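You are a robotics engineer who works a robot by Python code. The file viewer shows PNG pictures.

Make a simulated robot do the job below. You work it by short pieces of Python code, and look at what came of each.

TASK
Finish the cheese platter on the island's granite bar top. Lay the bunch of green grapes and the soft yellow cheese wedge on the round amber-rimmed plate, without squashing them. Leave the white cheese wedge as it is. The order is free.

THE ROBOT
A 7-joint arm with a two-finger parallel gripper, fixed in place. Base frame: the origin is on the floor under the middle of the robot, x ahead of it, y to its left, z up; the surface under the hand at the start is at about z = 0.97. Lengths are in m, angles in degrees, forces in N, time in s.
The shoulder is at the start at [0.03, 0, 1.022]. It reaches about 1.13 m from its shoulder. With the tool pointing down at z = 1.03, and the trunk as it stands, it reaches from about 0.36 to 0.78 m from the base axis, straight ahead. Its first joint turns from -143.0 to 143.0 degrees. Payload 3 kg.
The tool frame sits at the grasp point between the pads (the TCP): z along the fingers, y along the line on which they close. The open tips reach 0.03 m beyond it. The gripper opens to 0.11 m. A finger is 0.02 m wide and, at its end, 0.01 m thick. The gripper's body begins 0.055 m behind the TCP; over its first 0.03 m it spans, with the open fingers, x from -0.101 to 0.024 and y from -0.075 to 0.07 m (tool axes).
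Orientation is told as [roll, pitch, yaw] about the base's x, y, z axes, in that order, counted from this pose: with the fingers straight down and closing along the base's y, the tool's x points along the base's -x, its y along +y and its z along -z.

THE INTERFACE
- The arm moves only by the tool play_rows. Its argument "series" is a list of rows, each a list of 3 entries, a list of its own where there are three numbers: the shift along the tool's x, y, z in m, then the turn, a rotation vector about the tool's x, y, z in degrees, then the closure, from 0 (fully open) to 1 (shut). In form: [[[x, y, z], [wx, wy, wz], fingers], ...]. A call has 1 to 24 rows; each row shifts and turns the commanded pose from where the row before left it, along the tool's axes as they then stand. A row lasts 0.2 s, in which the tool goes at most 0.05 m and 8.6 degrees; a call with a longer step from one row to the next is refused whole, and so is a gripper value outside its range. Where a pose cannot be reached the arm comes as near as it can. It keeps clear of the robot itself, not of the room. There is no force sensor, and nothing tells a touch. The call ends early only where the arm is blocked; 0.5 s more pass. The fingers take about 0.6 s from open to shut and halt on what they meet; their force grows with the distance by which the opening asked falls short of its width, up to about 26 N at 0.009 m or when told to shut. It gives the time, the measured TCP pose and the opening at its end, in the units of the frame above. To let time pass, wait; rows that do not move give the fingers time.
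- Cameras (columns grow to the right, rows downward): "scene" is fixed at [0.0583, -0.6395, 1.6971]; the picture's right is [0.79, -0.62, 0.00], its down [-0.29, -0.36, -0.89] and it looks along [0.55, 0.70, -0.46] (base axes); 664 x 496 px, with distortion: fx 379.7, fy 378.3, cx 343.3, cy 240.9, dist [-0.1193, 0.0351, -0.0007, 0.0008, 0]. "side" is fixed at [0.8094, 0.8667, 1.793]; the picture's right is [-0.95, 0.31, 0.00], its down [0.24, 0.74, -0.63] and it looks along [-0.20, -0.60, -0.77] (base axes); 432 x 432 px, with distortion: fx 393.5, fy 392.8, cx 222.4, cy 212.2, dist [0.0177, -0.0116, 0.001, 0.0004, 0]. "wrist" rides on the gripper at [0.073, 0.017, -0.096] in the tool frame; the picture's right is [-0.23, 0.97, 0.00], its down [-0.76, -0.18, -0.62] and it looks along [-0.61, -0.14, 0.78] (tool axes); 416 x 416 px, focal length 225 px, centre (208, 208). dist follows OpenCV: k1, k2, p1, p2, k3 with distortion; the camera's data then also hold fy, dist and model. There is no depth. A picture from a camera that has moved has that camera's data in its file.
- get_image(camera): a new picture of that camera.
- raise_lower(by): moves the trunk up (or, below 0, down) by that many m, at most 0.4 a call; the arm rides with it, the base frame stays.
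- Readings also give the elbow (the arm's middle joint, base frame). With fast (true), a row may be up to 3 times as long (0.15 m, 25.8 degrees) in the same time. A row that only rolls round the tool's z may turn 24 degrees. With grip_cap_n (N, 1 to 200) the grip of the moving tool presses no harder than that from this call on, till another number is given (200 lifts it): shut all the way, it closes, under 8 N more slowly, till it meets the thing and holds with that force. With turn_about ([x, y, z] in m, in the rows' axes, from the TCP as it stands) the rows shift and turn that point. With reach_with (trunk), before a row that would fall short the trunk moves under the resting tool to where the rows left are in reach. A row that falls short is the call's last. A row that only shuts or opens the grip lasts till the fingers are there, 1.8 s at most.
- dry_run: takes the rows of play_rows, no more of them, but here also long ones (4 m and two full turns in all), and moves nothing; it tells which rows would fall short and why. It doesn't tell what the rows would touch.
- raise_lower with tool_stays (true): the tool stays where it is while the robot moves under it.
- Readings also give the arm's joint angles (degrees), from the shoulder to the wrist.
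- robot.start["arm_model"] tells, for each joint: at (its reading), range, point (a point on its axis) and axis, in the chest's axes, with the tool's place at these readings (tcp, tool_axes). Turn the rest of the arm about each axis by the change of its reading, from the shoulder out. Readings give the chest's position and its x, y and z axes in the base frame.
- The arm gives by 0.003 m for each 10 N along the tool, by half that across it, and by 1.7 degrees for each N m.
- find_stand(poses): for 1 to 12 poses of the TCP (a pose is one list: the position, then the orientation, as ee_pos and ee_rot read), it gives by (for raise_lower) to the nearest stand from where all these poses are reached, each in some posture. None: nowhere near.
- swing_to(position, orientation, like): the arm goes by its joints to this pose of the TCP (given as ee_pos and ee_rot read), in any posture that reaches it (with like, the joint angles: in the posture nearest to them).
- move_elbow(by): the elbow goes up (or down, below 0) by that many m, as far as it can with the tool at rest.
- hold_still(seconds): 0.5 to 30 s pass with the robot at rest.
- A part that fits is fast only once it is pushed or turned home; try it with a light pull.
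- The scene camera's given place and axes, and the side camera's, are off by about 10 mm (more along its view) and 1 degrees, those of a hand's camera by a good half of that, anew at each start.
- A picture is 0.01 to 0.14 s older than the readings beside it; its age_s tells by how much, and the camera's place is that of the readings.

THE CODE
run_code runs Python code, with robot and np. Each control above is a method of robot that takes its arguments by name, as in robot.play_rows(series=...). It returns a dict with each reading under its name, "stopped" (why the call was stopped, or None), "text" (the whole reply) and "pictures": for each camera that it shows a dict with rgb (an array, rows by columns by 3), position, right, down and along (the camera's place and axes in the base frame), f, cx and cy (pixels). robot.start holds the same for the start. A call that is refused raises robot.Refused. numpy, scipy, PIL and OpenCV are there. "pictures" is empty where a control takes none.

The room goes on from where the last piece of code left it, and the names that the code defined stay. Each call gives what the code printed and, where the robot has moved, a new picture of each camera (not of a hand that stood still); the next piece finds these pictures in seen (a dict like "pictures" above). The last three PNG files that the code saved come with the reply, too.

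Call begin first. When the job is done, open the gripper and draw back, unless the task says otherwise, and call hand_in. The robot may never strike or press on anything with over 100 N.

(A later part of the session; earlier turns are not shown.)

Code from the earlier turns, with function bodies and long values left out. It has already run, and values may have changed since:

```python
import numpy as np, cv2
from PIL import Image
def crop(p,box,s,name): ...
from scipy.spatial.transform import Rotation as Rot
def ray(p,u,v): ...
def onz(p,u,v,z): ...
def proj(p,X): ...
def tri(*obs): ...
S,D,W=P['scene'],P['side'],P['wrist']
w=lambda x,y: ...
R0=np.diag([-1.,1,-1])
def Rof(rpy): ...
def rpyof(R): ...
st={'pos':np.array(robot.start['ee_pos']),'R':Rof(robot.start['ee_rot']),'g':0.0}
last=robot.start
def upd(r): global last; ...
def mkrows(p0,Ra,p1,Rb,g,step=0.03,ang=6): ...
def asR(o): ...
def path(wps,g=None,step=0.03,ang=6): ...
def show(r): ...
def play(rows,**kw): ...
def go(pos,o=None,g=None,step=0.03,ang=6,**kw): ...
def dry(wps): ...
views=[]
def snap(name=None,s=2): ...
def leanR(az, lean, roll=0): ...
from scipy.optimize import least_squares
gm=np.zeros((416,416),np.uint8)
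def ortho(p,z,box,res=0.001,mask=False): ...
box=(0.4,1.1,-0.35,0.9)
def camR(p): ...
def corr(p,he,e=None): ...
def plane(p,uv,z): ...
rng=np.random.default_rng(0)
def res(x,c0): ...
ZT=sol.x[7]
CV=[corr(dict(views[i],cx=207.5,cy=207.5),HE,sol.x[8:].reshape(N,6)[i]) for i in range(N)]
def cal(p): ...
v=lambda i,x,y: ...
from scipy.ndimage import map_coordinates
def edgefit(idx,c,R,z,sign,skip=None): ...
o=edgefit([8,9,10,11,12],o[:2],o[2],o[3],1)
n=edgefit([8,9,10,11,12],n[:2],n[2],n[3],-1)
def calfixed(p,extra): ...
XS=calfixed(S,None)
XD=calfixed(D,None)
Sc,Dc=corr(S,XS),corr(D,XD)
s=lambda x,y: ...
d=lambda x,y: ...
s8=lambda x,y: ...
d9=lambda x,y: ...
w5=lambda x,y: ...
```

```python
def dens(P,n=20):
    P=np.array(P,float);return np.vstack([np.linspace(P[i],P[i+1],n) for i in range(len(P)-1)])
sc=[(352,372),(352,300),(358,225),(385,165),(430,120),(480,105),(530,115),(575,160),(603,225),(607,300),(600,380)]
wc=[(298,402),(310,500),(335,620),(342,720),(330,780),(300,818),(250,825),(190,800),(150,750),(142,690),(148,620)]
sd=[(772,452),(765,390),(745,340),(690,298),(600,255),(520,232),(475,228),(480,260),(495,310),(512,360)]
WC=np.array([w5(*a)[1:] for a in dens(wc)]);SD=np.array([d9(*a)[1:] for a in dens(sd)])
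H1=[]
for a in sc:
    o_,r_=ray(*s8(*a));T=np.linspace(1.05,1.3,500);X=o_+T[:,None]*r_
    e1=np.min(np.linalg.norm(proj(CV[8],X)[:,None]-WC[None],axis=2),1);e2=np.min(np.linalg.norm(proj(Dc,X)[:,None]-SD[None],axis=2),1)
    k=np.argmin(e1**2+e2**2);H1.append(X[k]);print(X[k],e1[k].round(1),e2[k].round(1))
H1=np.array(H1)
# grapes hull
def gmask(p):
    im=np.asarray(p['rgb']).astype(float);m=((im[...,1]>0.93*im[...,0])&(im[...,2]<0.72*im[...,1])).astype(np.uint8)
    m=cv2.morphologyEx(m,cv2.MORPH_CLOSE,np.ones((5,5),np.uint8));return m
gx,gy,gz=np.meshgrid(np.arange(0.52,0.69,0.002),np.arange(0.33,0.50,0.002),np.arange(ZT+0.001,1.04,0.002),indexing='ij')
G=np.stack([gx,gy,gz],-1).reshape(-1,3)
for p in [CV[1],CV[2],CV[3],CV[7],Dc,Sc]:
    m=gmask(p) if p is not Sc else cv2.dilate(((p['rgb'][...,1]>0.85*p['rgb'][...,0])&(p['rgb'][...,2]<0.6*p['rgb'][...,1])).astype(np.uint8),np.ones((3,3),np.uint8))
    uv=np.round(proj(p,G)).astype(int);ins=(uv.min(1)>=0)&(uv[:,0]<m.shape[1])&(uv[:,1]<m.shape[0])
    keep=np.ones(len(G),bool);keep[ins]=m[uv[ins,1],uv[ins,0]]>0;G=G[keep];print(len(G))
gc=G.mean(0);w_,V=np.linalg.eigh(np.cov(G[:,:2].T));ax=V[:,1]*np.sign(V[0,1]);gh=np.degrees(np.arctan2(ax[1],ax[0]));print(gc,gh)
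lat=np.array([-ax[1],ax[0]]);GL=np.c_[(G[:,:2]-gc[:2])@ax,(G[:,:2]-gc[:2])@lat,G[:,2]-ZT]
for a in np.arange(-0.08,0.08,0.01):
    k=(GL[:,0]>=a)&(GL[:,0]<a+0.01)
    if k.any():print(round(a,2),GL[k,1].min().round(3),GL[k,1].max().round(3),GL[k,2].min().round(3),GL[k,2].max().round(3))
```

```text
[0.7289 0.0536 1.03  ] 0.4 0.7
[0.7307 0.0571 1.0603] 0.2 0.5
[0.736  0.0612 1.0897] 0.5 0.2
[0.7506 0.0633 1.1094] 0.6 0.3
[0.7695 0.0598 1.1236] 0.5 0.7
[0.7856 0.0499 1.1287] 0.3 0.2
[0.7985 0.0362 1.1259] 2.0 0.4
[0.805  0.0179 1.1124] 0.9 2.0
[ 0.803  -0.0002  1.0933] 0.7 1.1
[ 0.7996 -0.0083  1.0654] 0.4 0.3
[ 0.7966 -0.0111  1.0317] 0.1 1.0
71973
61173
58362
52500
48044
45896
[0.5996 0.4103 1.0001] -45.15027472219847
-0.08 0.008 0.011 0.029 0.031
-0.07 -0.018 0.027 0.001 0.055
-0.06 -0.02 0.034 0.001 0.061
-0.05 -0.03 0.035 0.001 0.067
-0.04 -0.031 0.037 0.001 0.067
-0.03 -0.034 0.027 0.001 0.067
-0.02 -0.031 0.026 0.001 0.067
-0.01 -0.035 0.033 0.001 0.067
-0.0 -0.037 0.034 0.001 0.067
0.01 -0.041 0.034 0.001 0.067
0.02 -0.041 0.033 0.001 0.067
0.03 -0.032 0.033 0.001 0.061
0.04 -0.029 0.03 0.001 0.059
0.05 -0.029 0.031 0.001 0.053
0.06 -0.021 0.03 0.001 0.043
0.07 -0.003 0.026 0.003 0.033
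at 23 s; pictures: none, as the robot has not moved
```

```python
from scipy.spatial import cKDTree, ConvexHull
from scipy.optimize import differential_evolution
PC=np.array([0.8432,-0.122]);ZP=0.9778
def Rz(a): return Rot.from_euler('z',a,degrees=True).as_matrix()
def R2(a): a=np.radians(a);return np.array([[np.cos(a),-np.sin(a)],[np.sin(a),np.cos(a)]])
WH=np.array([[0.8523,-0.1296],[0.804,-0.079],[0.7824,-0.0804],[0.7714,-0.1099]])
YW=np.array([[0.5954,0.6258],[0.6756,0.6138],[0.6997,0.6416],[0.6967,0.6669],[0.6782,0.6707]])
yh=np.degrees(np.arctan2(*(YW[4]-YW[0])[::-1]))
YL=(YW-YW[0])@R2(yh);YL-=np.array([YL[1,0],YL[1,1]/2]);yc=YW[1]-R2(yh)@YL[1]
print(yh,yc,YL)
def sdpoly(P,poly):
    a=poly;b=np.roll(poly,-1,0);e=b-a
    t=np.clip(((P[:,None]-a)*e).sum(2)/(e*e).sum(1),0,1);dd=np.linalg.norm(P[:,None]-a-t[...,None]*e,axis=2).min(1)
    cr=e[:,0]*(P[:,None,1]-a[:,1])-e[:,1]*(P[:,None,0]-a[:,0]);ins=(cr>0).all(1)|(cr<0).all(1)
    return np.where(ins,-dd,dd)
def sdprism(P,poly,top):
    a=sdpoly(P[:,:2],poly);b=P[:,2]-top
    return np.where((a>0)&(b>0),np.hypot(a,b),np.maximum(a,b))
def zplate(P):
    r=np.linalg.norm(P[:,:2]-PC,axis=1);return np.where(r<0.103,ZP+np.clip(r-0.0735,0,0.026)*0.5,ZT)
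# basket
bax=np.array([np.cos(np.radians(136.3)),np.sin(np.radians(136.3)),0]);bn=np.array([bax[1],-bax[0],0]);b0=np.array([0.8455,-0.0035,1.03])
H2=H1-2*np.outer((H1-b0)@bn,bn)
BK=np.vstack([dens(H1,5),dens(H2,5),dens([H1[0],H1[-1],[0.8298,-0.0196,1.03],[0.8612,0.0126,1.03],H2[-1],H2[0]],12),[b0+bax*t+[0,0,0.02] for t in np.linspace(0.02,0.26,30)]])
BT=cKDTree(BK)
def boxp(x,y,z,s=0.008):
    g=np.stack(np.meshgrid(*[np.linspace(a,b,max(2,int((b-a)/s)+1)) for a,b in(x,y,z)]),-1).reshape(-1,3)
    lo=np.array([x[0],y[0],z[0]]);hi=np.array([x[1],y[1],z[1]])
    return g[(np.isclose(g,lo)|np.isclose(g,hi)).any(1)]
BODY=np.vstack([boxp((-.024,.024),(-.068,.068),(-.105,-.055),.012),boxp((-.125,-.055),(-.04,.04),(-.14,-.07),.015),boxp((.06,.1),(0,.036),(-.125,-.085),.01),boxp((-.05,.05),(-.05,.05),(-.26,-.11),.02)])
def fing(w):
    f=np.vstack([boxp((-.01,.01),(w/2,w/2+.01),(.012,.03),.005),boxp((-.011,.011),(w/2,w/2+.016),(-.055,.012),.007)]);return np.vstack([f,f*[1,-1,1]])
def handR(h,pitch,side): return Rz(h)@Rot.from_euler('x',side,degrees=True).as_matrix()@Rot.from_euler('y',-pitch,degrees=True).as_matrix()@R0
GO=GL[ConvexHull(GL[:,:2]).vertices,:2];GOd=dens(np.vstack([GO,GO[:1]]),3)
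def wristr(p,R): return np.linalg.norm((p-0.24*R[:,2])[:2]-[0.03,0])
for r_,l_ in((.8,0),(.85,15),(.88,20),(.91,30),(.94,35),(.91,25),(.88,15),(.85,10)):print(r_,l_,round(wristr(np.array([r_,0,1]),handR(0,l_,0)),3),end='; ')
def evalu(x,flip,verbose=False):
    yp=PC+x[:2];yhh=x[2];gp=PC+x[3:5];ghh=x[5];gpi,gs=x[6],x[7]
    Y=YL@R2(yhh).T+yp;Yd=dens(np.vstack([Y,Y[:1]]),8);Gd=GOd@R2(ghh+180*flip).T+gp
    Ry=handR(yhh,33,0);ty=np.r_[yp+R2(yhh)@[0.004,0],ZP+0.014]-0.03*Ry[:,2]
    Rg=handR(ghh,gpi,gs);tg=np.r_[gp,ZP+0.031]-0.02*Rg[:,2]
    Fy=fing(0.056)@Ry.T+ty;Fg=fing(0.076)@Rg.T+tg
    c=dict(yw=sdpoly(Yd,WH).min(),gw=sdpoly(Gd,WH).min()+.003,gy=min(sdpoly(Gd,Y).min(),sdpoly(Y,GO@R2(ghh+180*flip).T+gp).min())+.003,
      yflat=0.0735+0.005-np.linalg.norm(Y-PC,axis=1).max(),grim=0.104-np.linalg.norm(Gd-PC,axis=1).max(),
      fyw=sdprism(Fy,WH,1.004).min(),fyp=(Fy[:,2]-zplate(Fy)).min()+.002,fgw=sdprism(Fg,WH,1.004).min(),fgy=sdprism(Fg,Y,1.004).min(),fgp=(Fg[:,2]-zplate(Fg)).min(),
      by=BT.query(np.vstack([BODY@Ry.T+ty,Fy]))[0].min()/4,bg=BT.query(np.vstack([BODY@Rg.T+tg,Fg]))[0].min()/4,
      ry=0.005+(0.765-wristr(ty,Ry))/2,rg=0.005+(0.765-wristr(tg,Rg))/2)
    if verbose: print(x,{k:round(float(v),4) for k,v in c.items()});return Y,Gd,Fy,Fg,BODY@Ry.T+ty,BODY@Rg.T+tg
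    a=np.array(list(c.values()));return 0.001*np.log(np.exp(-a/0.001).sum())+abs(gs)*2e-5
def drawl(x,flip):
    Y,Gd,Fy,Fg,By,Bg=evalu(x,flip,True);im=np.full((600,600,3),255,np.uint8)
    px=lambda P:np.round(np.c_[(0.1-P[:,1])*1500,(1.02-P[:,0])*1500]).astype(np.int32)
    for r_ in(.0735,.1):cv2.circle(im,tuple(px(PC[None])[0].tolist()),int(r_*1500),(230,150,40),1)
    for P_,c in((WH,(0,0,0)),(Y,(200,180,0)),(Gd,(0,160,0))):cv2.polylines(im,[px(P_)],True,c,2)
    for P_,c in((BK,(255,0,0)),(Fy[Fy[:,2]<1.01],(120,100,0)),(Fg[Fg[:,2]<1.02],(0,90,0))):
        for q in px(P_):cv2.circle(im,tuple(q.tolist()),1,c,-1)
    return im
import time
from scipy.optimize import minimize
ims=[];SOL={}
t0=time.time()
for nm,x0_ in (('opt1',[-0.01,-0.045,-14,0.03,0.04,-35,15,10]),('opt2',[0.025,0.03,-12,-0.01,-0.048,-14,18,0])):
  for flip in(0,1):
    sc_=np.array([.01,.01,10,.01,.01,10,10,10]);x=np.array(x0_,float)
    for rep in range(2):
        r_=minimize(lambda u:evalu(x+u*sc_,flip),np.zeros(8),method='Nelder-Mead',options=dict(maxfev=500,initial_simplex=np.vstack([np.zeros(8),0.5*np.eye(8)])));x=x+r_.x*sc_
    print('\n',nm,flip,r_.fun,time.time()-t0);SOL[nm,flip]=x;ims.append(drawl(x,flip))
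Image.fromarray(np.vstack([np.hstack(ims[:2]),np.hstack(ims[2:])])).save('a.png')
```

```text
28.469672150141278 [0.664  0.6352] [[-0.0648  0.0244]
 [ 0.     -0.0244]
 [ 0.0344 -0.0114]
 [ 0.0439  0.0122]
 [ 0.0294  0.0244]]
0.8 0 0.77; 0.85 15 0.758; 0.88 20 0.768; 0.91 30 0.76; 0.94 35 0.772; 0.91 25 0.779; 0.88 15 0.788; 0.85 10 0.778; 
 opt1 0 8.133891714298444e-05 2.102572202682495
[ -0.0033  -0.0495   1.7825   0.0291   0.0431 -37.8928  17.8706   8.2396] {'yw': 0.0173, 'gw': 0.0148, 'gy': 0.0223, 'yflat': 0.0046, 'grim': 0.0011, 'fyw': 0.0037, 'fyp': 0.0034, 'fgw': 0.0011, 'fgy': 0.0213, 'fgp': 0.0117, 'by': 0.024, 'bg': 0.0016, 'ry': 0.0426, 'rg': 0.0076}

 opt1 1 -0.00082548328092082 4.116834878921509
[ -0.0115  -0.0493  -7.0266   0.0329   0.043  -33.4256  18.0368   5.9105] {'yw': 0.0195, 'gw': 0.0114, 'gy': 0.0331, 'yflat': 0.0036, 'grim': 0.0054, 'fyw': 0.0029, 'fyp': 0.0029, 'fgw': 0.0034, 'fgy': 0.0224, 'fgp': 0.0106, 'by': 0.0221, 'bg': 0.0017, 'ry': 0.0488, 'rg': 0.004}

 opt2 0 -0.00046805462975609035 6.214784860610962
[  0.0243   0.0249  -6.566    0.0001  -0.0475 -15.2947  26.2111   6.2329] {'yw': 0.0113, 'gw': 0.006, 'gy': 0.0205, 'yflat': 0.0022, 'grim': 0.0036, 'fyw': 0.0023, 'fyp': 0.0106, 'fgw': 0.0015, 'fgy': 0.0047, 'fgp': 0.003, 'by': 0.0034, 'bg': 0.022, 'ry': 0.0375, 'rg': 0.0301}

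 opt2 1 -0.00013955828807500804 8.198813915252686
[  0.0218   0.0265  -1.2551   0.0008  -0.0468 -10.5875  32.064    6.4761] {'yw': 0.0057, 'gw': 0.0033, 'gy': 0.0183, 'yflat': 0.0025, 'grim': 0.0025, 'fyw': 0.0023, 'fyp': 0.0106, 'fgw': 0.001, 'fgy': 0.0058, 'fgp': 0.0025, 'by': 0.0044, 'bg': 0.0221, 'ry': 0.0384, 'rg': 0.0403}
at 23 s; pictures: a.png
```

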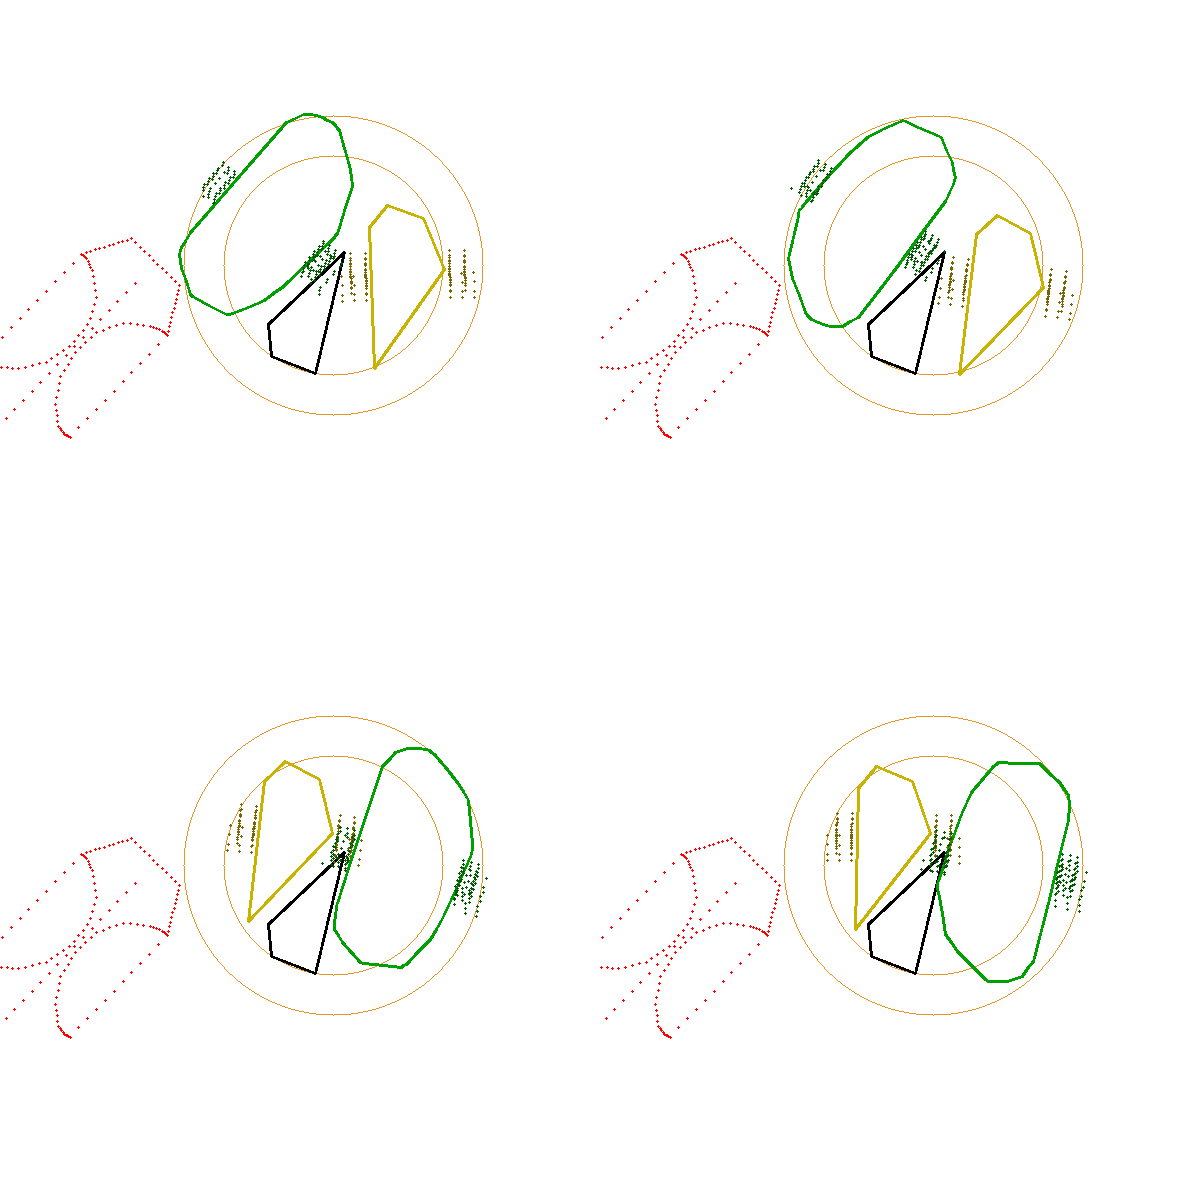

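```python
Sn,Dn=corr(seen['scene'],XS),corr(seen['side'],XD)
sa=lambda x,y:(Sn,380+x/7-.43,170+y/7-.43);da=lambda x,y:(Dn,70+x/8-.44,y/8-.44)
loc=lambda t:((t[0]-st['pos'])@st['R'],t[1])
print('cam cube',loc(tri(sa(362,775),da(662,335))))
print('left tip',loc(tri(sa(305,932),da(542,820))))
print('right tip',loc(tri(sa(640,940),da(302,655))))
print('body top left rear',loc(tri(sa(287,690),da(600,465))))
print('housing',loc(tri(sa(610,530),da(185,415))))
u=rng.normal(size=(120,3));u/=np.linalg.norm(u,axis=1)[:,None]
ang=np.linspace(0,2*np.pi,20)
BODY=np.vstack([boxp((-.024,.024),(-.062,.062),(-.1,-.055),.012),boxp((-.125,-.055),(-.04,.04),(-.14,-.07),.015),np.array([.081,.019,-.108])+0.022*u,
  np.vstack([np.c_[.055*np.cos(ang),.055*np.sin(ang),np.full(20,z)] for z in np.arange(-.26,-.11,.02)])])
ims=[];SOL={}
for nm,x0_ in (('opt1',[-0.01,-0.048,-8,0.03,0.04,-28,15,5]),('opt1c',[-0.015,-0.048,-12,0.04,0.03,-60,5,-18]),('opt2',[0.025,0.025,-6,0,-0.048,-14,22,5])):
  for flip in(0,1):
    x=np.array(x0_,float)
    for rep in range(4):
        r_=minimize(lambda u:evalu(x+u*sc_,flip),np.zeros(8),method='Nelder-Mead',options=dict(maxfev=500,initial_simplex=np.vstack([np.zeros(8),0.5*np.eye(8)])));x=x+r_.x*sc_
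    print('\n',nm,flip,r_.fun);SOL[nm,flip]=x;ims.append(drawl(x,flip))
Image.fromarray(np.vstack([np.hstack(ims[0::2]),np.hstack(ims[1::2])])).save('a.png')
```

```text
cam cube (array([ 0.0798,  0.0207, -0.1185]), [0.0011, 0.0011])
left tip (array([0.0023, 0.0605, 0.0281]), [0.001, 0.001])
right tip (array([ 0.0018, -0.0606,  0.0287]), [0.0014, 0.0014])
body top left rear (array([ 0.0187,  0.0526, -0.1027]), [0.0007, 0.0007])
housing (array([-0.0726, -0.0485, -0.096 ]), [0.005, 0.005])

 opt1 0 0.00018598360769138918
[ -0.0033  -0.0495   1.7844   0.0282   0.0437 -36.7948  18.3569   8.4484] {'yw': 0.0173, 'gw': 0.0142, 'gy': 0.0229, 'yflat': 0.0046, 'grim': 0.0011, 'fyw': 0.0037, 'fyp': 0.0034, 'fgw': 0.001, 'fgy': 0.0213, 'fgp': 0.0114, 'by': 0.0255, 'bg': 0.0016, 'ry': 0.0426, 'rg': 0.0093}

 opt1 1 -0.0022224641101314243
[ -0.0032  -0.0495   1.7825   0.0246   0.051  -23.1312  21.2664   0.4124] {'yw': 0.0173, 'gw': 0.0059, 'gy': 0.0353, 'yflat': 0.0046, 'grim': 0.0043, 'fyw': 0.0037, 'fyp': 0.0034, 'fgw': 0.0045, 'fgy': 0.0263, 'fgp': 0.0054, 'by': 0.0255, 'bg': 0.005, 'ry': 0.0426, 'rg': 0.0119}

 opt1c 0 0.0007593425146545426
[ -0.0135  -0.0509 -22.2514   0.0332   0.0109 -49.609   22.6804   5.3526] {'yw': 0.0136, 'gw': 0.0009, 'gy': 0.0059, 'yflat': 0.0016, 'grim': 0.0016, 'fyw': 0.0016, 'fyp': 0.0022, 'fgw': 0.0009, 'fgy': 0.0025, 'fgp': 0.0135, 'by': 0.0201, 'bg': 0.0011, 'ry': 0.0486, 'rg': 0.0045}

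 opt1c 1 -0.00035553985211504913
[ -0.0124  -0.0499 -11.8963   0.0376   0.0148 -41.3165  29.9379  -1.7822] {'yw': 0.0218, 'gw': 0.0026, 'gy': 0.013, 'yflat': 0.0027, 'grim': 0.0051, 'fyw': 0.0027, 'fyp': 0.0025, 'fgw': 0.0023, 'fgy': 0.0027, 'fgp': 0.0102, 'by': 0.0224, 'bg': 0.0016, 'ry': 0.0495, 'rg': 0.0084}

 opt2 0 -0.0006072052284897424
[  0.0214   0.0267  -1.0171   0.0009  -0.0476 -15.0188  24.       5.8815] {'yw': 0.0053, 'gw': 0.0061, 'gy': 0.0217, 'yflat': 0.0027, 'grim': 0.0031, 'fyw': 0.0022, 'fyp': 0.0106, 'fgw': 0.0015, 'fgy': 0.0053, 'fgp': 0.0035, 'by': 0.0058, 'bg': 0.0237, 'ry': 0.0386, 'rg': 0.0251}

 opt2 1 -0.00015588739552002982
[  0.0216   0.0266  -1.3143   0.0008  -0.0468 -10.7995  31.6353   6.4113] {'yw': 0.0057, 'gw': 0.0032, 'gy': 0.0183, 'yflat': 0.0027, 'grim': 0.0025, 'fyw': 0.0022, 'fyp': 0.0106, 'fgw': 0.001, 'fgy': 0.0057, 'fgp': 0.0026, 'by': 0.0058, 'bg': 0.0235, 'ry': 0.0385, 'rg': 0.0396}
at 23 s; pictures: a.png
```

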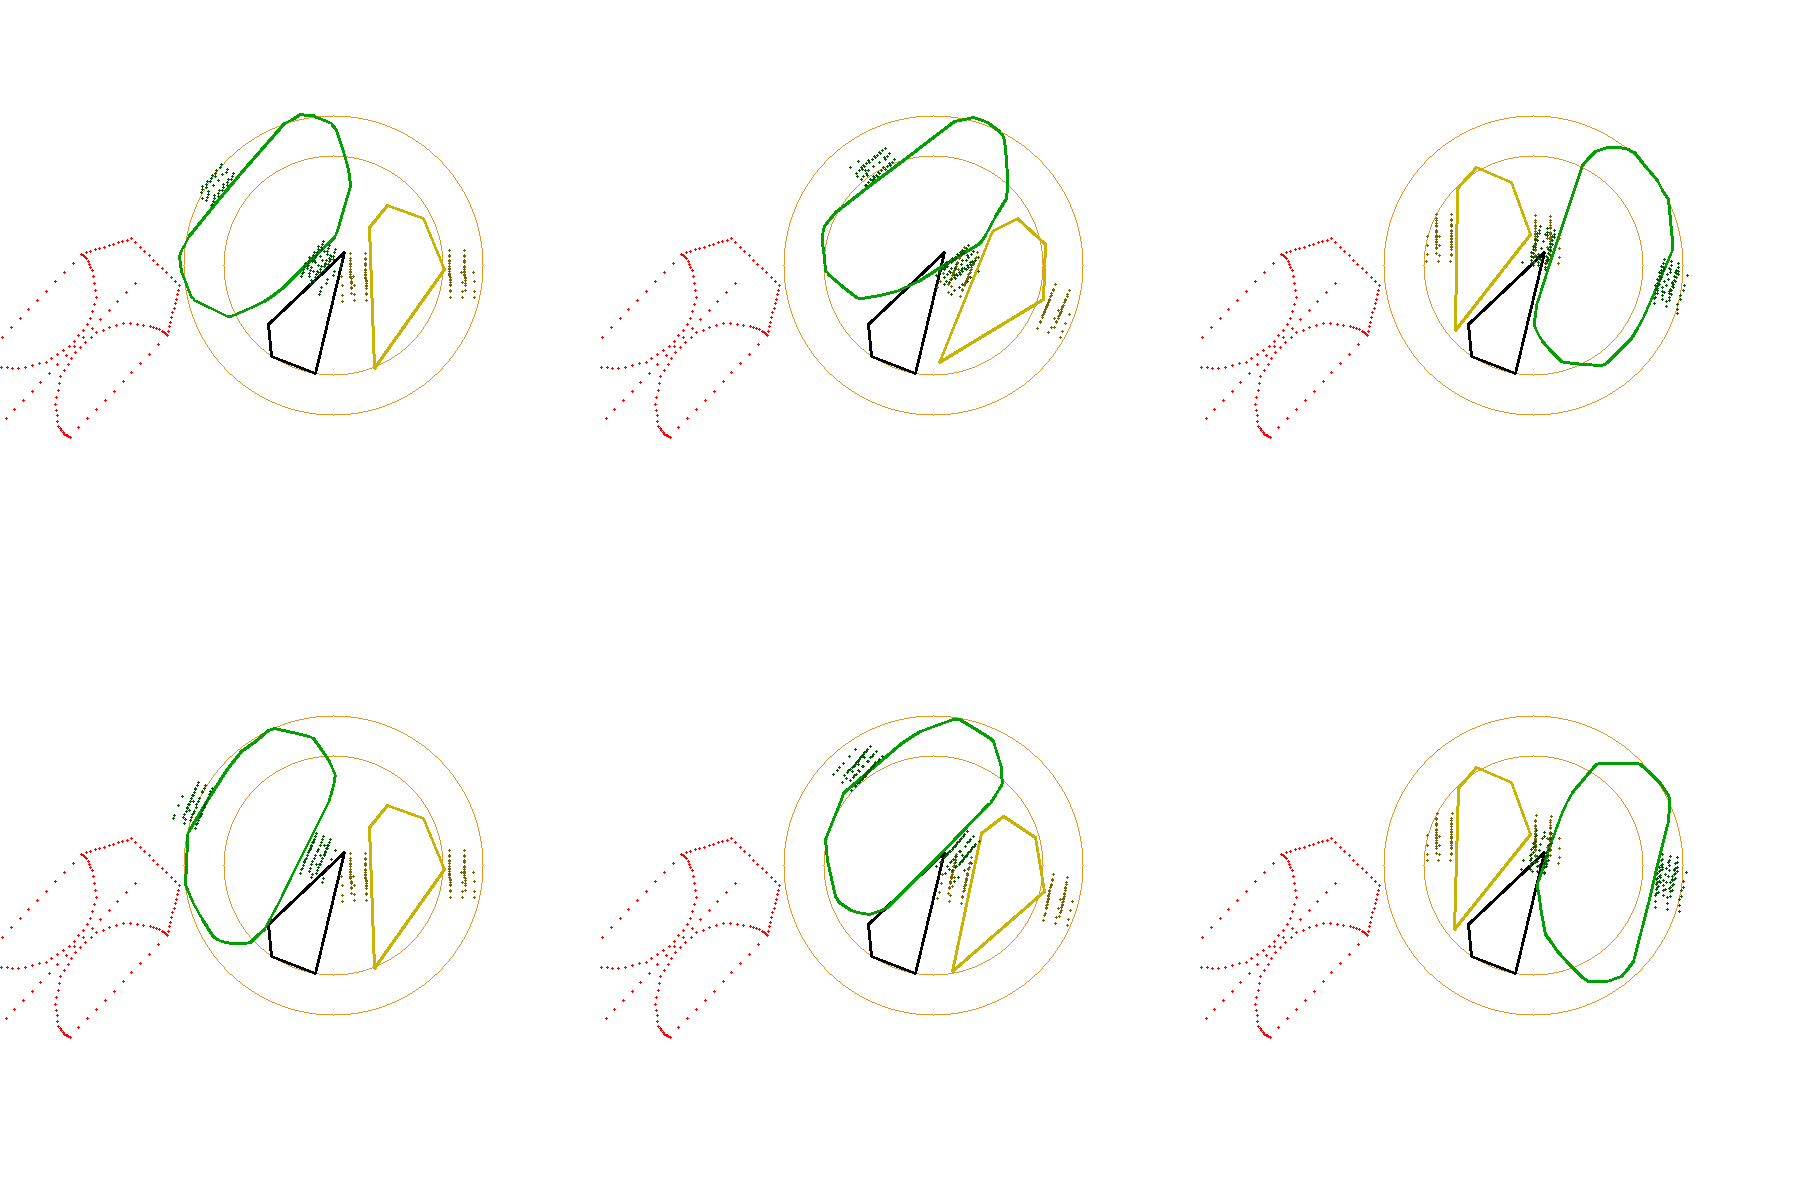

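```python
wps=[([0.70,-0.12,1.24],leanR(-8,14,0)),([0.64,0.15,1.25],leanR(12,10,0)),([0.62,0.40,1.15],handR(20,0,0)),([0.62,0.43,1.10],handR(45,-10,0))]
dry(wps)
play(path(wps[:3]))
go([0.585,0.395,1.09],handR(45,12,0));snap('a.png')
dry([([0.60,0.41,1.09],handR(135,10,0))])
go([0.59,0.42,1.09],handR(135,10,0),ang=8);snap('b.png')
```

```text
would fall short: row 4 (row 4: joint 6 at its end (1 is at the shoulder); short by 0.043 m and 19.0 degrees; no clear posture reaches the last pose from here; it does with the tool turned by [15.0, 0.0, -2.0] degrees about the base axes; with reach_with the robot looks for a place from which the rows are in reach)
t 30.6 pos [0.6202, 0.4027, 1.1552] rot [0.3, 0.0, 20.2] w 0.1102 q [-40.5, 21.9, 4.0, 1.6, -3.0, 35.9, 12.2] trunk [-0.4, 0.09] stopped None
t 32.2 pos [0.5841, 0.3932, 1.0908] rot [0.2, -11.9, 44.8] w 0.1102 q [-39.4, 15.4, 4.0, 15.5, -3.4, 19.9, -10.4] trunk [-0.4, 0.09] stopped None
every row is in reach
t 35.2 pos [0.5925, 0.4203, 1.0896] rot [0.0, -10.0, 134.9] w 0.1102 q [-44.7, 21.1, 8.0, 6.0, 2.6, 31.5, -104.2] trunk [-0.4, 0.09] stopped None
at 35 s; pictures: scene, wrist, side, a.png, b.png
```

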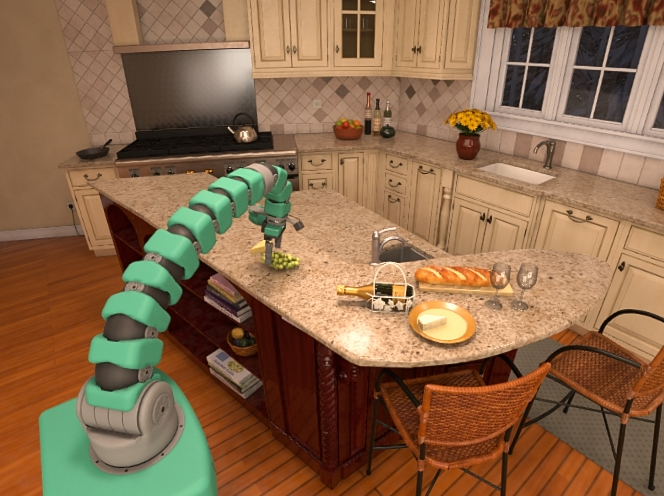

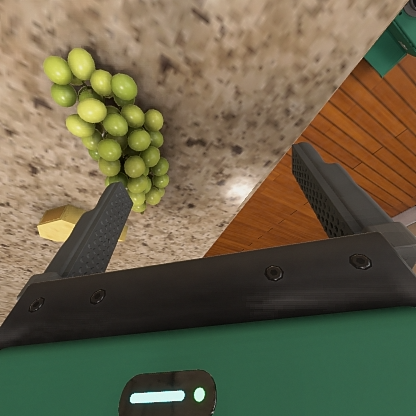

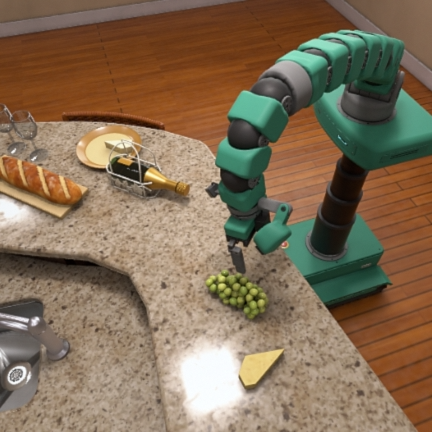

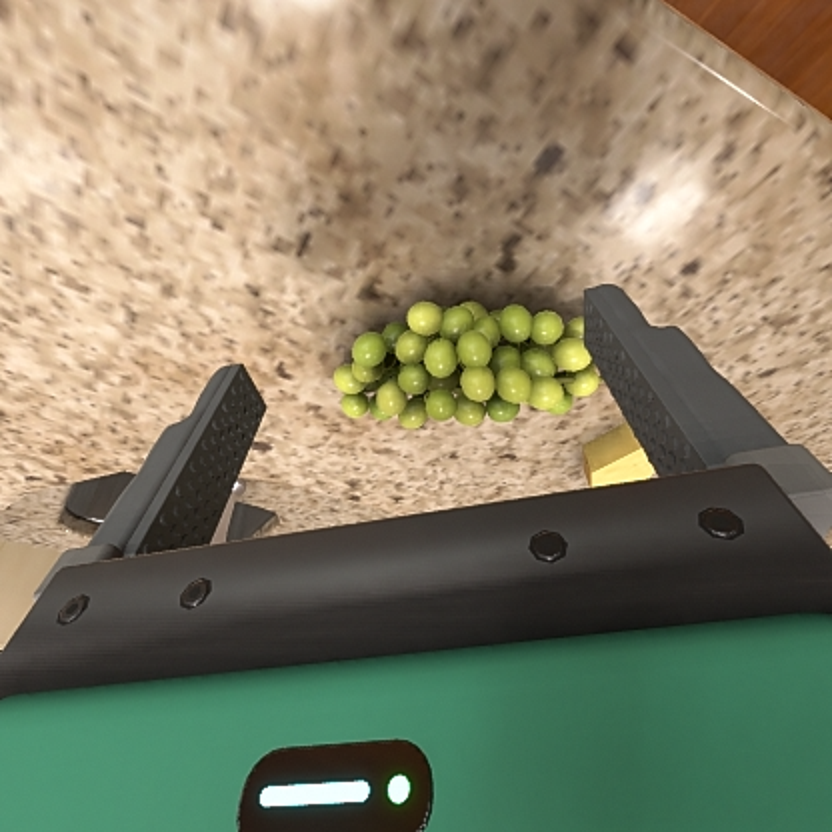

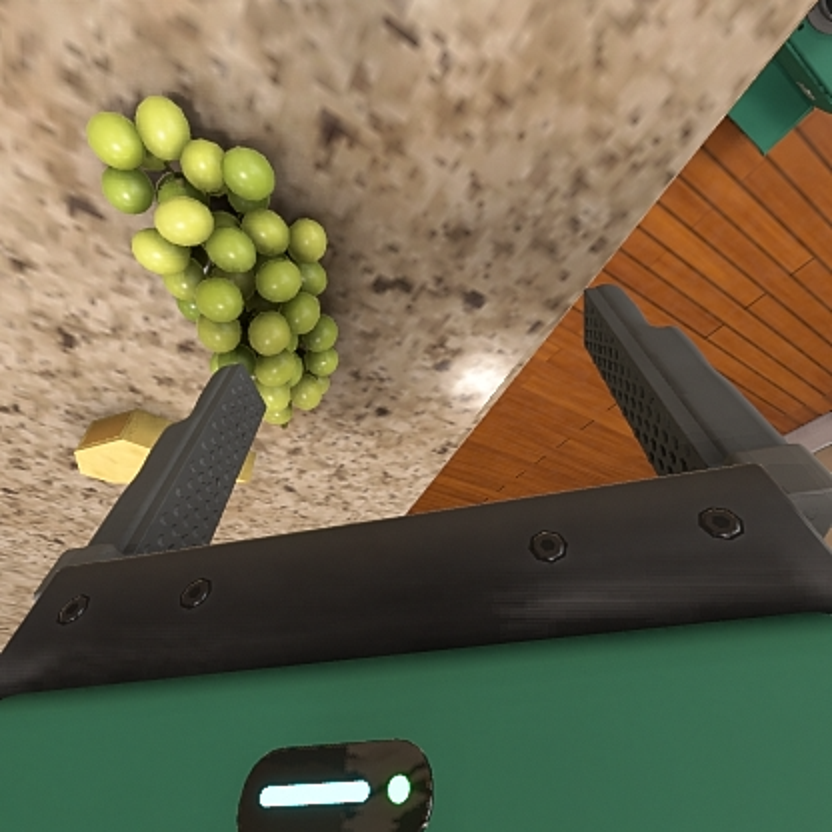

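```python
print(last['text'])
A,B=cal(views[-2]),cal(views[-1])
bx=(0.5,0.74,0.32,0.58)
ims=[ortho(p,1.0,bx,0.0005) for p in (CV[2],A,B)]
ims2=[ortho(p,1.0,bx,0.0005) for p in (Dc,corr(seen['side'],XD),corr(seen['scene'],XS))]
Image.fromarray(np.vstack([np.hstack(ims),np.hstack(ims2)])).save('a.png')
crop(seen['side'],(180,220,300,340),7,'b.png')
```

```text
time: 35.2
ee_pos: [0.5925, 0.4203, 1.0896]
ee_rot: [0.0, -10.0, 134.9]
grip_width: 0.1102
joint angles: [-44.7, 21.1, 8.0, 6.0, 2.6, 31.5, -104.2]
elbow: [0.4209, 0.2623, 1.3754]
joints allow a turn about the tool's z of: [280.0, -70.0]
trunk travel left (down, up): [-0.4, 0.09]
chest position: [0.0004, 0.0011, 1.1048]
chest axes: [[1.0, 0.0, -0.0006], [0.0, 1.0, -0.0003], [0.0006, 0.0003, 1.0]]
at 35 s; pictures: a.png, b.png
```

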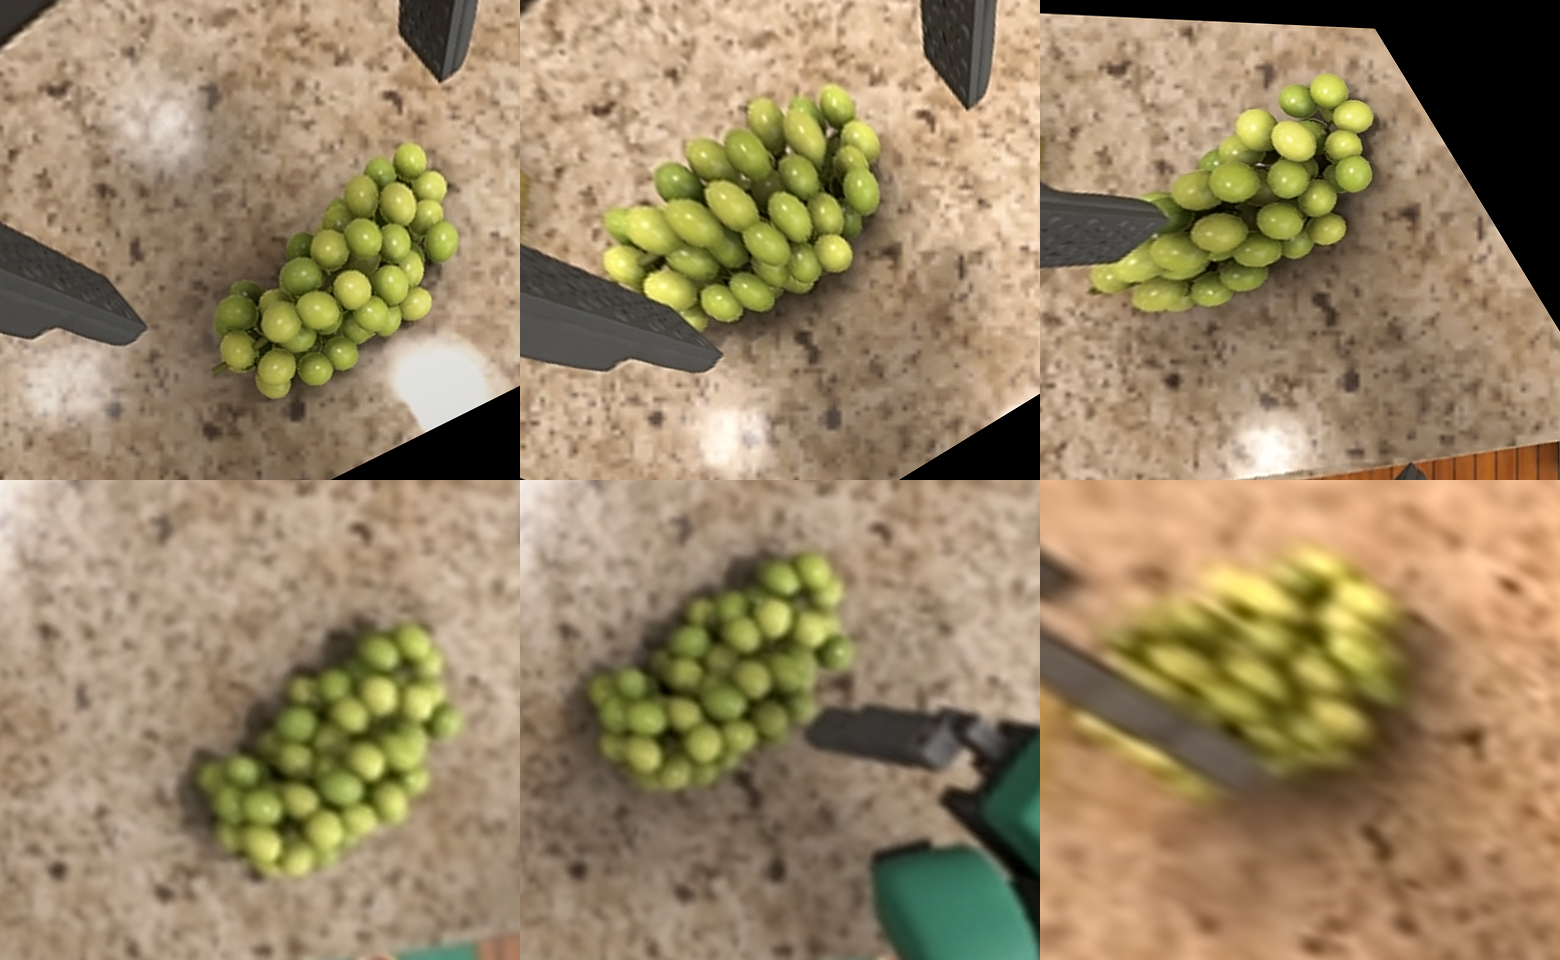

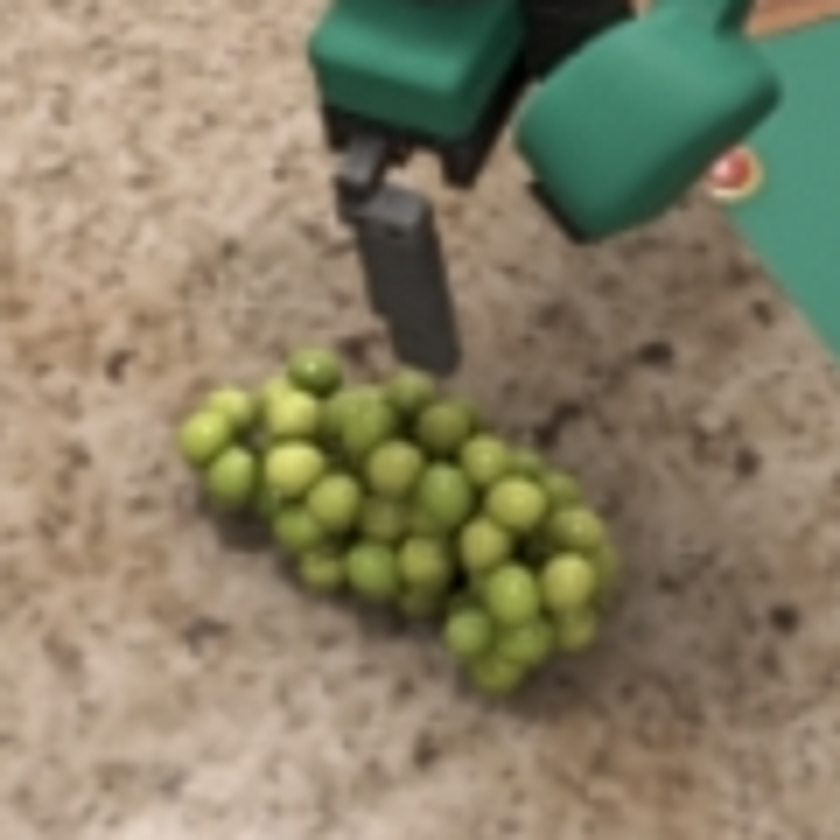

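```python
for nm,p0,p1 in (('scene',S,seen['scene']),('side',D,seen['side'])):
    df=np.abs(cv2.GaussianBlur(p0['rgb'].astype(np.float32),(0,0),1)-cv2.GaussianBlur(p1['rgb'].astype(np.float32),(0,0),1)).max(2)
    globals()['df_'+nm]=np.clip(df*4,0,255).astype(np.uint8)
Image.fromarray(np.hstack([df_scene[:432],df_side])).save('a.png')
pairs=[(485,115,1238,113),(432,133,1183,133),(520,160,1268,155),(400,175,1174,178),(464,188,1243,188),(516,210,1272,205),(358,217,1122,222),(360,200,1105,203),(402,248,1207,250),(458,257,1235,257),(540,257,1293,255),(296,265,1040,268),(345,268,1145,270),(296,316,1095,317),(384,340,1184,340),(450,331,1228,330),(483,303,1238,300),(495,364,1243,365),(415,381,1195,385),(442,393,1187,395),(325,376,1128,376),(260,396,1063,395),(250,365,1028,368),(183,380,961,380),(198,347,942,347),(184,444,961,443),(253,475,1024,474),(247,503,988,503),(319,478,1078,477),(365,451,1114,449),(290,422,1058,420),(393,408,1140,405)]
BE=[]
for k,(a,b,c,e) in enumerate(pairs):
    X1=[0.7-b*.0003,0.52-a*.0003,0.99];X2=[0.7-e*.0003,0.52-(c-734)*.0003,0.99]
    BE.append(tri((CV[2],*proj(CV[2],X1)[0]),(CV[7],*proj(CV[7],X2)[0]))[0])
BE=np.array(BE);BL=np.c_[(BE[:,:2]-gc[:2])@ax,(BE[:,:2]-gc[:2])@lat,BE[:,2]-ZT]
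for k in np.argsort(BL[:,0]):print(k,BL[k])
def overlay(p,X,name=None,s=3,box=None,lab=True,r=0.009):
    im=cv2.resize(np.ascontiguousarray(p['rgb']).astype(np.uint8),None,fx=s,fy=s,interpolation=cv2.INTER_CUBIC)
    for k,(q,x_) in enumerate(zip(proj(p,X),X)):
        c=tuple(np.round((q+.5)*s-.5).astype(int).tolist());cv2.circle(im,c,max(1,int(r*p['f']*s/((x_-p['position'])@p['along']))),(255,0,0),1)
        if lab:cv2.putText(im,str(k),(c[0]-8,c[1]+4),0,0.45,(0,0,160),1)
    if box: im=im[box[1]*s:box[3]*s,box[0]*s:box[2]*s]
    if name:Image.fromarray(im).save(name)
    return im
Image.fromarray(np.hstack([overlay(CV[3],BE,s=5,box=(0,10,160,150)),overlay(Dc,BE,s=10,box=(205,230,285,300))])).save('b.png')
```

```text
27 [-0.0603 -0.0117  0.0218]
25 [-0.0586  0.0069  0.0416]
26 [-0.0516 -0.0114  0.0386]
23 [-0.0468  0.0189  0.0421]
28 [-0.0397 -0.0233  0.0322]
24 [-0.0381  0.0303  0.0236]
21 [-0.035  -0.0024  0.0539]
30 [-0.0343 -0.0076  0.037 ]
22 [-0.0315  0.0088  0.0421]
29 [-0.0249 -0.026   0.0265]
20 [-0.0199 -0.0105  0.054 ]
13 [-0.0143  0.0059  0.0522]
31 [-0.0102 -0.0226  0.0254]
18 [-0.0035 -0.0257  0.0433]
14 [-0.0027 -0.0142  0.0527]
11 [-0.0013  0.0267  0.0237]
19 [ 0.0026 -0.0298  0.0243]
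12 [0.003  0.0055 0.0527]
15 [ 0.0132 -0.0221  0.0422]
8 [ 0.0163 -0.0018  0.055 ]
6 [0.0185 0.0192 0.0351]
17 [ 0.0192 -0.0349  0.0261]
7 [0.0252 0.0267 0.0244]
16 [ 0.0285 -0.0203  0.0299]
9 [ 0.0288 -0.0096  0.0417]
3 [0.0334 0.0173 0.0403]
4 [0.0426 0.0021 0.0427]
10 [ 0.0495 -0.0224  0.0288]
1 [0.0528 0.0247 0.0278]
5 [ 0.0538 -0.0081  0.0302]
2 [0.0667 0.0025 0.0256]
0 [0.067  0.0175 0.0287]
at 35 s; pictures: a.png, b.png
```

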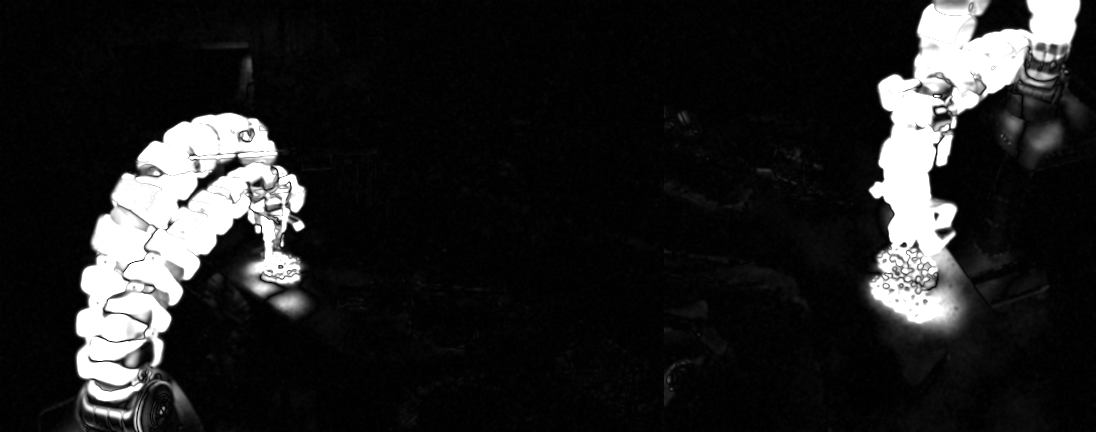

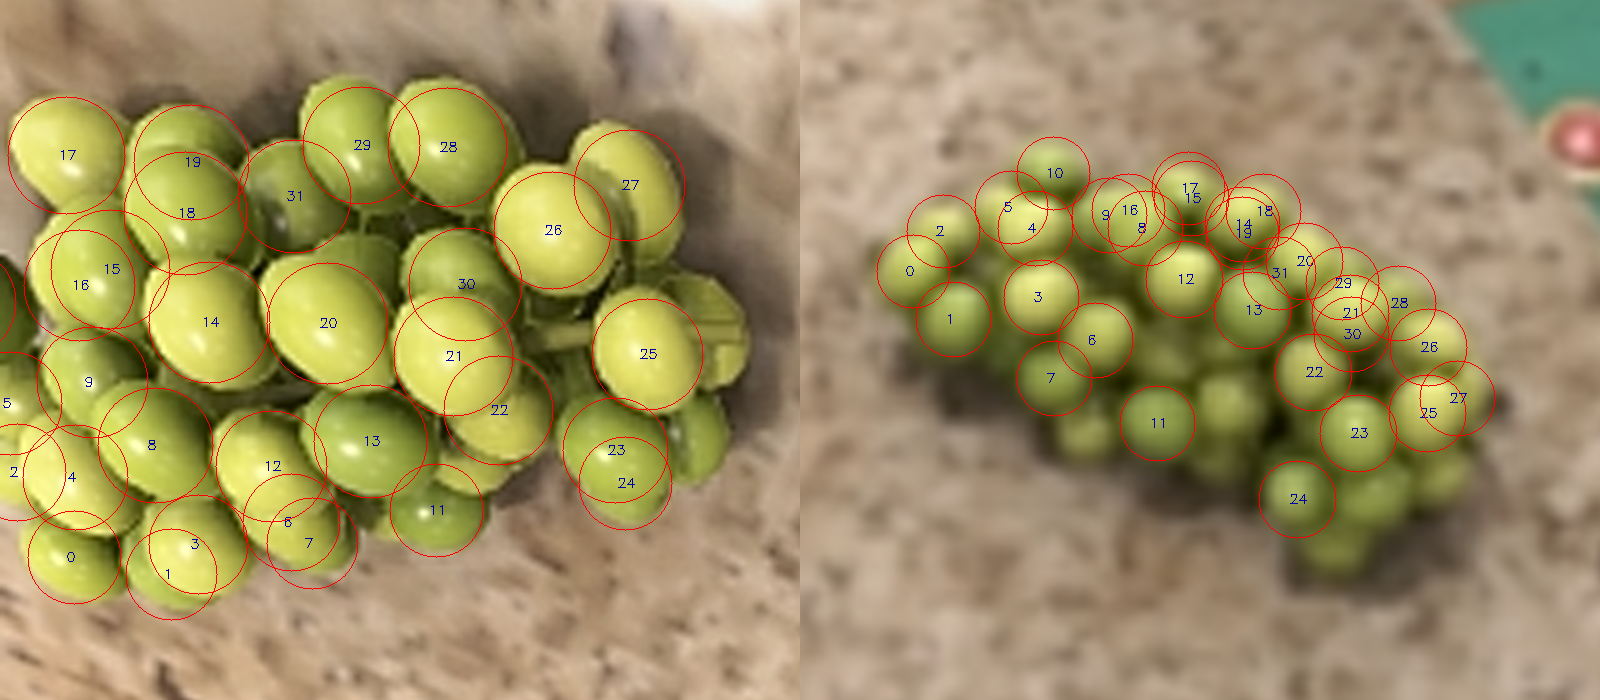

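```python
ex=[(1085,430,.009),(1228,403,.026),(1222,450,.009),(1372,497,.025),(1335,540,.009),(1438,472,.022),(1165,350,.03),(990,345,.012)]
EX=np.array([onz(Dc,205+a/10-.45,230+b/10-.45,ZT+z) for a,b,z in ex])
EXL=np.c_[(EX[:,:2]-gc[:2])@ax,(EX[:,:2]-gc[:2])@lat,EX[:,2]-ZT];print(EXL)
BA=np.vstack([BL,EXL,[[-.045,-.012,.009],[-.02,-.016,.009],[.005,-.02,.009],[.03,-.015,.010],[.045,0,.011]]]);RB=0.0088
print('mean',BA.mean(0))
WHe=np.c_[dens(np.vstack([WH,WH[:1]]),60),np.full(240,1.004)];WHe=np.vstack([WHe,np.c_[np.repeat(WH,12,0),np.tile(np.linspace(ZP,1.004,12),4)]])
def sdbox(Q,lo,hi):
    q=np.maximum(np.array(lo)-Q,Q-np.array(hi));return np.linalg.norm(np.maximum(q,0),axis=1)+np.minimum(q.max(1),0)
def sdfing(P,t,R,w):
    Q=(P-t)@R;Q[:,1]=np.abs(Q[:,1])
    return np.minimum(sdbox(Q,[-.01,w/2,-.055],[.01,w/2+.01,.03]),sdbox(Q,[-.011,w/2,-.055],[.011,w/2+.016,.008]))
cam_c=np.array([.081,.02,-.113])
u=rng.normal(size=(120,3));u/=np.linalg.norm(u,axis=1)[:,None]
BODY=np.vstack([boxp((-.024,.024),(-.062,.062),(-.1,-.055),.012),boxp((-.125,-.055),(-.055,.04),(-.14,-.07),.015),cam_c+0.022*u,
  np.vstack([np.c_[.055*np.cos(ang),.055*np.sin(ang),np.full(20,z)] for z in np.arange(-.26,-.11,.02)])])
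GRIP=np.array([0.0005,-0.0015,0.024])
def ev2(x,flip,gfirst,verbose=False):
    yp=PC+x[:2];yhh=x[2];gp=PC+x[3:5];ghh=x[5];gpi,gs=x[6],x[7];dx,h=0.005,0.0145
    Y=YL@R2(yhh).T+yp;Yd=dens(np.vstack([Y,Y[:1]]),20);Ye=np.c_[Yd,np.full(len(Yd),1.004)];Ye=np.vstack([Ye,Ye-[0,0,.008]])
    Bw=(BA-[*GRIP[:2],0])@Rz(ghh+180*flip).T+[*gp,ZP];lift=max(0,(zplate(Bw)-(Bw[:,2]-.009)).max());Bw[:,2]+=lift*.5
    Ry=handR(yhh,33,0);ty=np.r_[yp+R2(yhh)@[dx,0],ZP+h]-0.03*Ry[:,2]
    Rg=handR(ghh,gpi,gs);tg=np.r_[gp,ZP+GRIP[2]+lift]-0.023*Rg[:,2]
    Fy=fing(0.055)@Ry.T+ty;Fg=fing(0.080)@Rg.T+tg
    c=dict(yw=min(sdpoly(Yd,WH).min(),sdpoly(WH,Y).min()),gw=sdprism(Bw,WH,1.004).min()-RB,gy=sdprism(Bw,Y,1.004).min()-RB,
      yflat=0.0735+0.005-np.linalg.norm(Y-PC,axis=1).max(),grim=0.106-RB-np.linalg.norm(Bw[:,:2]-PC,axis=1).max(),
      fyw=sdfing(WHe,ty,Ry,.055).min(),fyp=(Fy[:,2]-zplate(Fy)).min()+.002,fgw=sdfing(WHe,tg,Rg,.08).min(),fgp=(Fg[:,2]-zplate(Fg)).min()+.002,
      other=(sdfing(Bw,ty,Ry,.055).min()-RB) if gfirst else sdfing(Ye,tg,Rg,.08).min(),
      by=BT.query(np.vstack([BODY@Ry.T+ty,Fy]))[0].min()/5,bg=BT.query(np.vstack([BODY@Rg.T+tg,Fg]))[0].min()/5,
      rg=0.005+(0.765-wristr(tg,Rg))/2,lift=0.012-lift)
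    if verbose: print(x,{k:round(float(v),4) for k,v in c.items()});return Y,Bw,Fy,Fg,BODY@Ry.T+ty,BODY@Rg.T+tg
    a=np.array(list(c.values()));return 0.0007*np.log(np.exp(-a/0.0007).sum())+max(0,abs(gs)-5)*5e-5+0.02*np.linalg.norm(x[3:5])
px=lambda P:np.round(np.c_[(0.1-P[:,1])*1500,(0.98-P[:,0])*1500]).astype(np.int32)
def draw2(x,flip,gfirst):
    Y,Bw,Fy,Fg,By,Bg=ev2(x,flip,gfirst,True);im=np.full((420,540,3),255,np.uint8)
    for r_ in(.0735,.1):cv2.circle(im,tuple(px(PC[None])[0].tolist()),int(r_*1500),(230,150,40),1)
    for P_,c in((WH,(0,0,0)),(Y,(200,180,0))):cv2.polylines(im,[px(P_)],True,c,2)
    for q in px(Bw):cv2.circle(im,tuple(q.tolist()),13,(0,170,0),1)
    for P_,c in((BK,(255,0,0)),(Fy[Fy[:,2]<1.005],(120,100,0)),(Fg[Fg[:,2]<1.01],(0,0,200))):
        for q in px(P_):cv2.circle(im,tuple(q.tolist()),1,c,-1)
    return im
ims=[];SOL={}
for nm,gf,x0_ in (('opt1',0,[-0.005,-0.05,0,0.025,0.05,-25,20,3]),('opt1c',1,[-0.015,-0.048,-12,0.045,0.015,-55,10,15]),('opt2',0,[0.025,0.025,-3,0,-0.052,-14,22,8])):
  for flip in(0,1):
    x=np.array(x0_,float)
    for rep in range(4):
        r_=minimize(lambda u:ev2(x+u*sc_,flip,gf),np.zeros(8),method='Nelder-Mead',options=dict(maxfev=500,initial_simplex=np.vstack([np.zeros(8),0.5*np.eye(8)])));x=x+r_.x*sc_
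    print('\n',nm,flip,r_.fun);SOL[nm,flip]=x;ims.append(draw2(x,flip,gf))
Image.fromarray(np.vstack([np.hstack(ims[0::2]),np.hstack(ims[1::2])])).save('a.png')
```

```text
[[-0.1517 -0.0564  0.009 ]
 [-0.1794 -0.0671  0.026 ]
 [-0.182  -0.0656  0.009 ]
 [-0.2159 -0.0584  0.025 ]
 [-0.2122 -0.0542  0.009 ]
 [-0.2278 -0.0735  0.022 ]
 [-0.1622 -0.0717  0.03  ]
 [-0.1242 -0.0667  0.012 ]]
mean [-0.0309 -0.0148  0.0301]

 opt1 0 0.05874541973175732
[ -0.0072  -0.0795 204.8064   0.0789   0.032    3.9453   9.5386  -4.6675] {'yw': 0.0543, 'gw': 0.0157, 'gy': 0.0191, 'yflat': -0.0383, 'grim': -0.057, 'fyw': 0.0277, 'fyp': 0.0031, 'fgw': 0.0625, 'fgp': 0.0069, 'other': 0.0557, 'by': 0.0216, 'bg': 0.0109, 'rg': -0.0376, 'lift': 0.0059}

 opt1 1 0.05874541947064809
[  0.0341  -0.0445 -26.7295  -0.0769   0.0365 -43.5465  78.5853   3.8779] {'yw': -0.0061, 'gw': -0.018, 'gy': -0.0022, 'yflat': -0.0166, 'grim': -0.057, 'fyw': 0.0203, 'fyp': 0.0089, 'fgw': 0.0188, 'fgp': 0.0053, 'other': 0.0625, 'by': 0.0128, 'bg': 0.0029, 'rg': 0.1103, 'lift': 0.0059}

 opt1c 0 0.05874541947070855
[  0.0138  -0.0747 -12.6016   0.0759  -0.0385 -44.9893  16.9716   2.0749] {'yw': 0.04, 'gw': -0.0037, 'gy': -0.0026, 'yflat': -0.0251, 'grim': -0.057, 'fyw': 0.0211, 'fyp': -0.0019, 'fgw': 0.0578, 'fgp': 0.0111, 'other': 0.0015, 'by': 0.0214, 'bg': 0.0122, 'rg': -0.0305, 'lift': 0.0059}

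 opt1c 1 0.058745419470633865
[  0.0093  -0.0907   6.8515  -0.0682   0.0509 -54.8784  55.1671   3.2056] {'yw': 0.0581, 'gw': -0.0207, 'gy': 0.0245, 'yflat': -0.037, 'grim': -0.057, 'fyw': 0.0417, 'fyp': 0.0111, 'fgw': 0.0243, 'fgp': 0.0088, 'other': 0.039, 'by': 0.0284, 'bg': 0.0003, 'rg': 0.0764, 'lift': 0.0059}

 opt2 0 0.05874541952123236
[ -0.0466   0.0254  34.8461   0.0576  -0.0627 -65.5628  79.8921   2.3355] {'yw': -0.0142, 'gw': -0.0199, 'gy': -0.0199, 'yflat': -0.0356, 'grim': -0.057, 'fyw': -0.0049, 'fyp': 0.0032, 'fgw': 0.0071, 'fgp': 0.0113, 'other': 0.0211, 'by': 0.011, 'bg': 0.0008, 'rg': 0.0057, 'lift': 0.0059}

 opt2 1 0.058745419470633616
[ 0.036   0.0333 21.4028 -0.0806 -0.0274  0.6426 38.804   4.2092] {'yw': -0.003, 'gw': 0.0022, 'gy': -0.0199, 'yflat': -0.016, 'grim': -0.057, 'fyw': 0.0203, 'fyp': 0.0111, 'fgw': 0.0042, 'fgp': 0.0108, 'other': 0.038, 'by': 0.0078, 'bg': 0.018, 'rg': 0.0916, 'lift': 0.0059}
at 35 s; pictures: a.png
```

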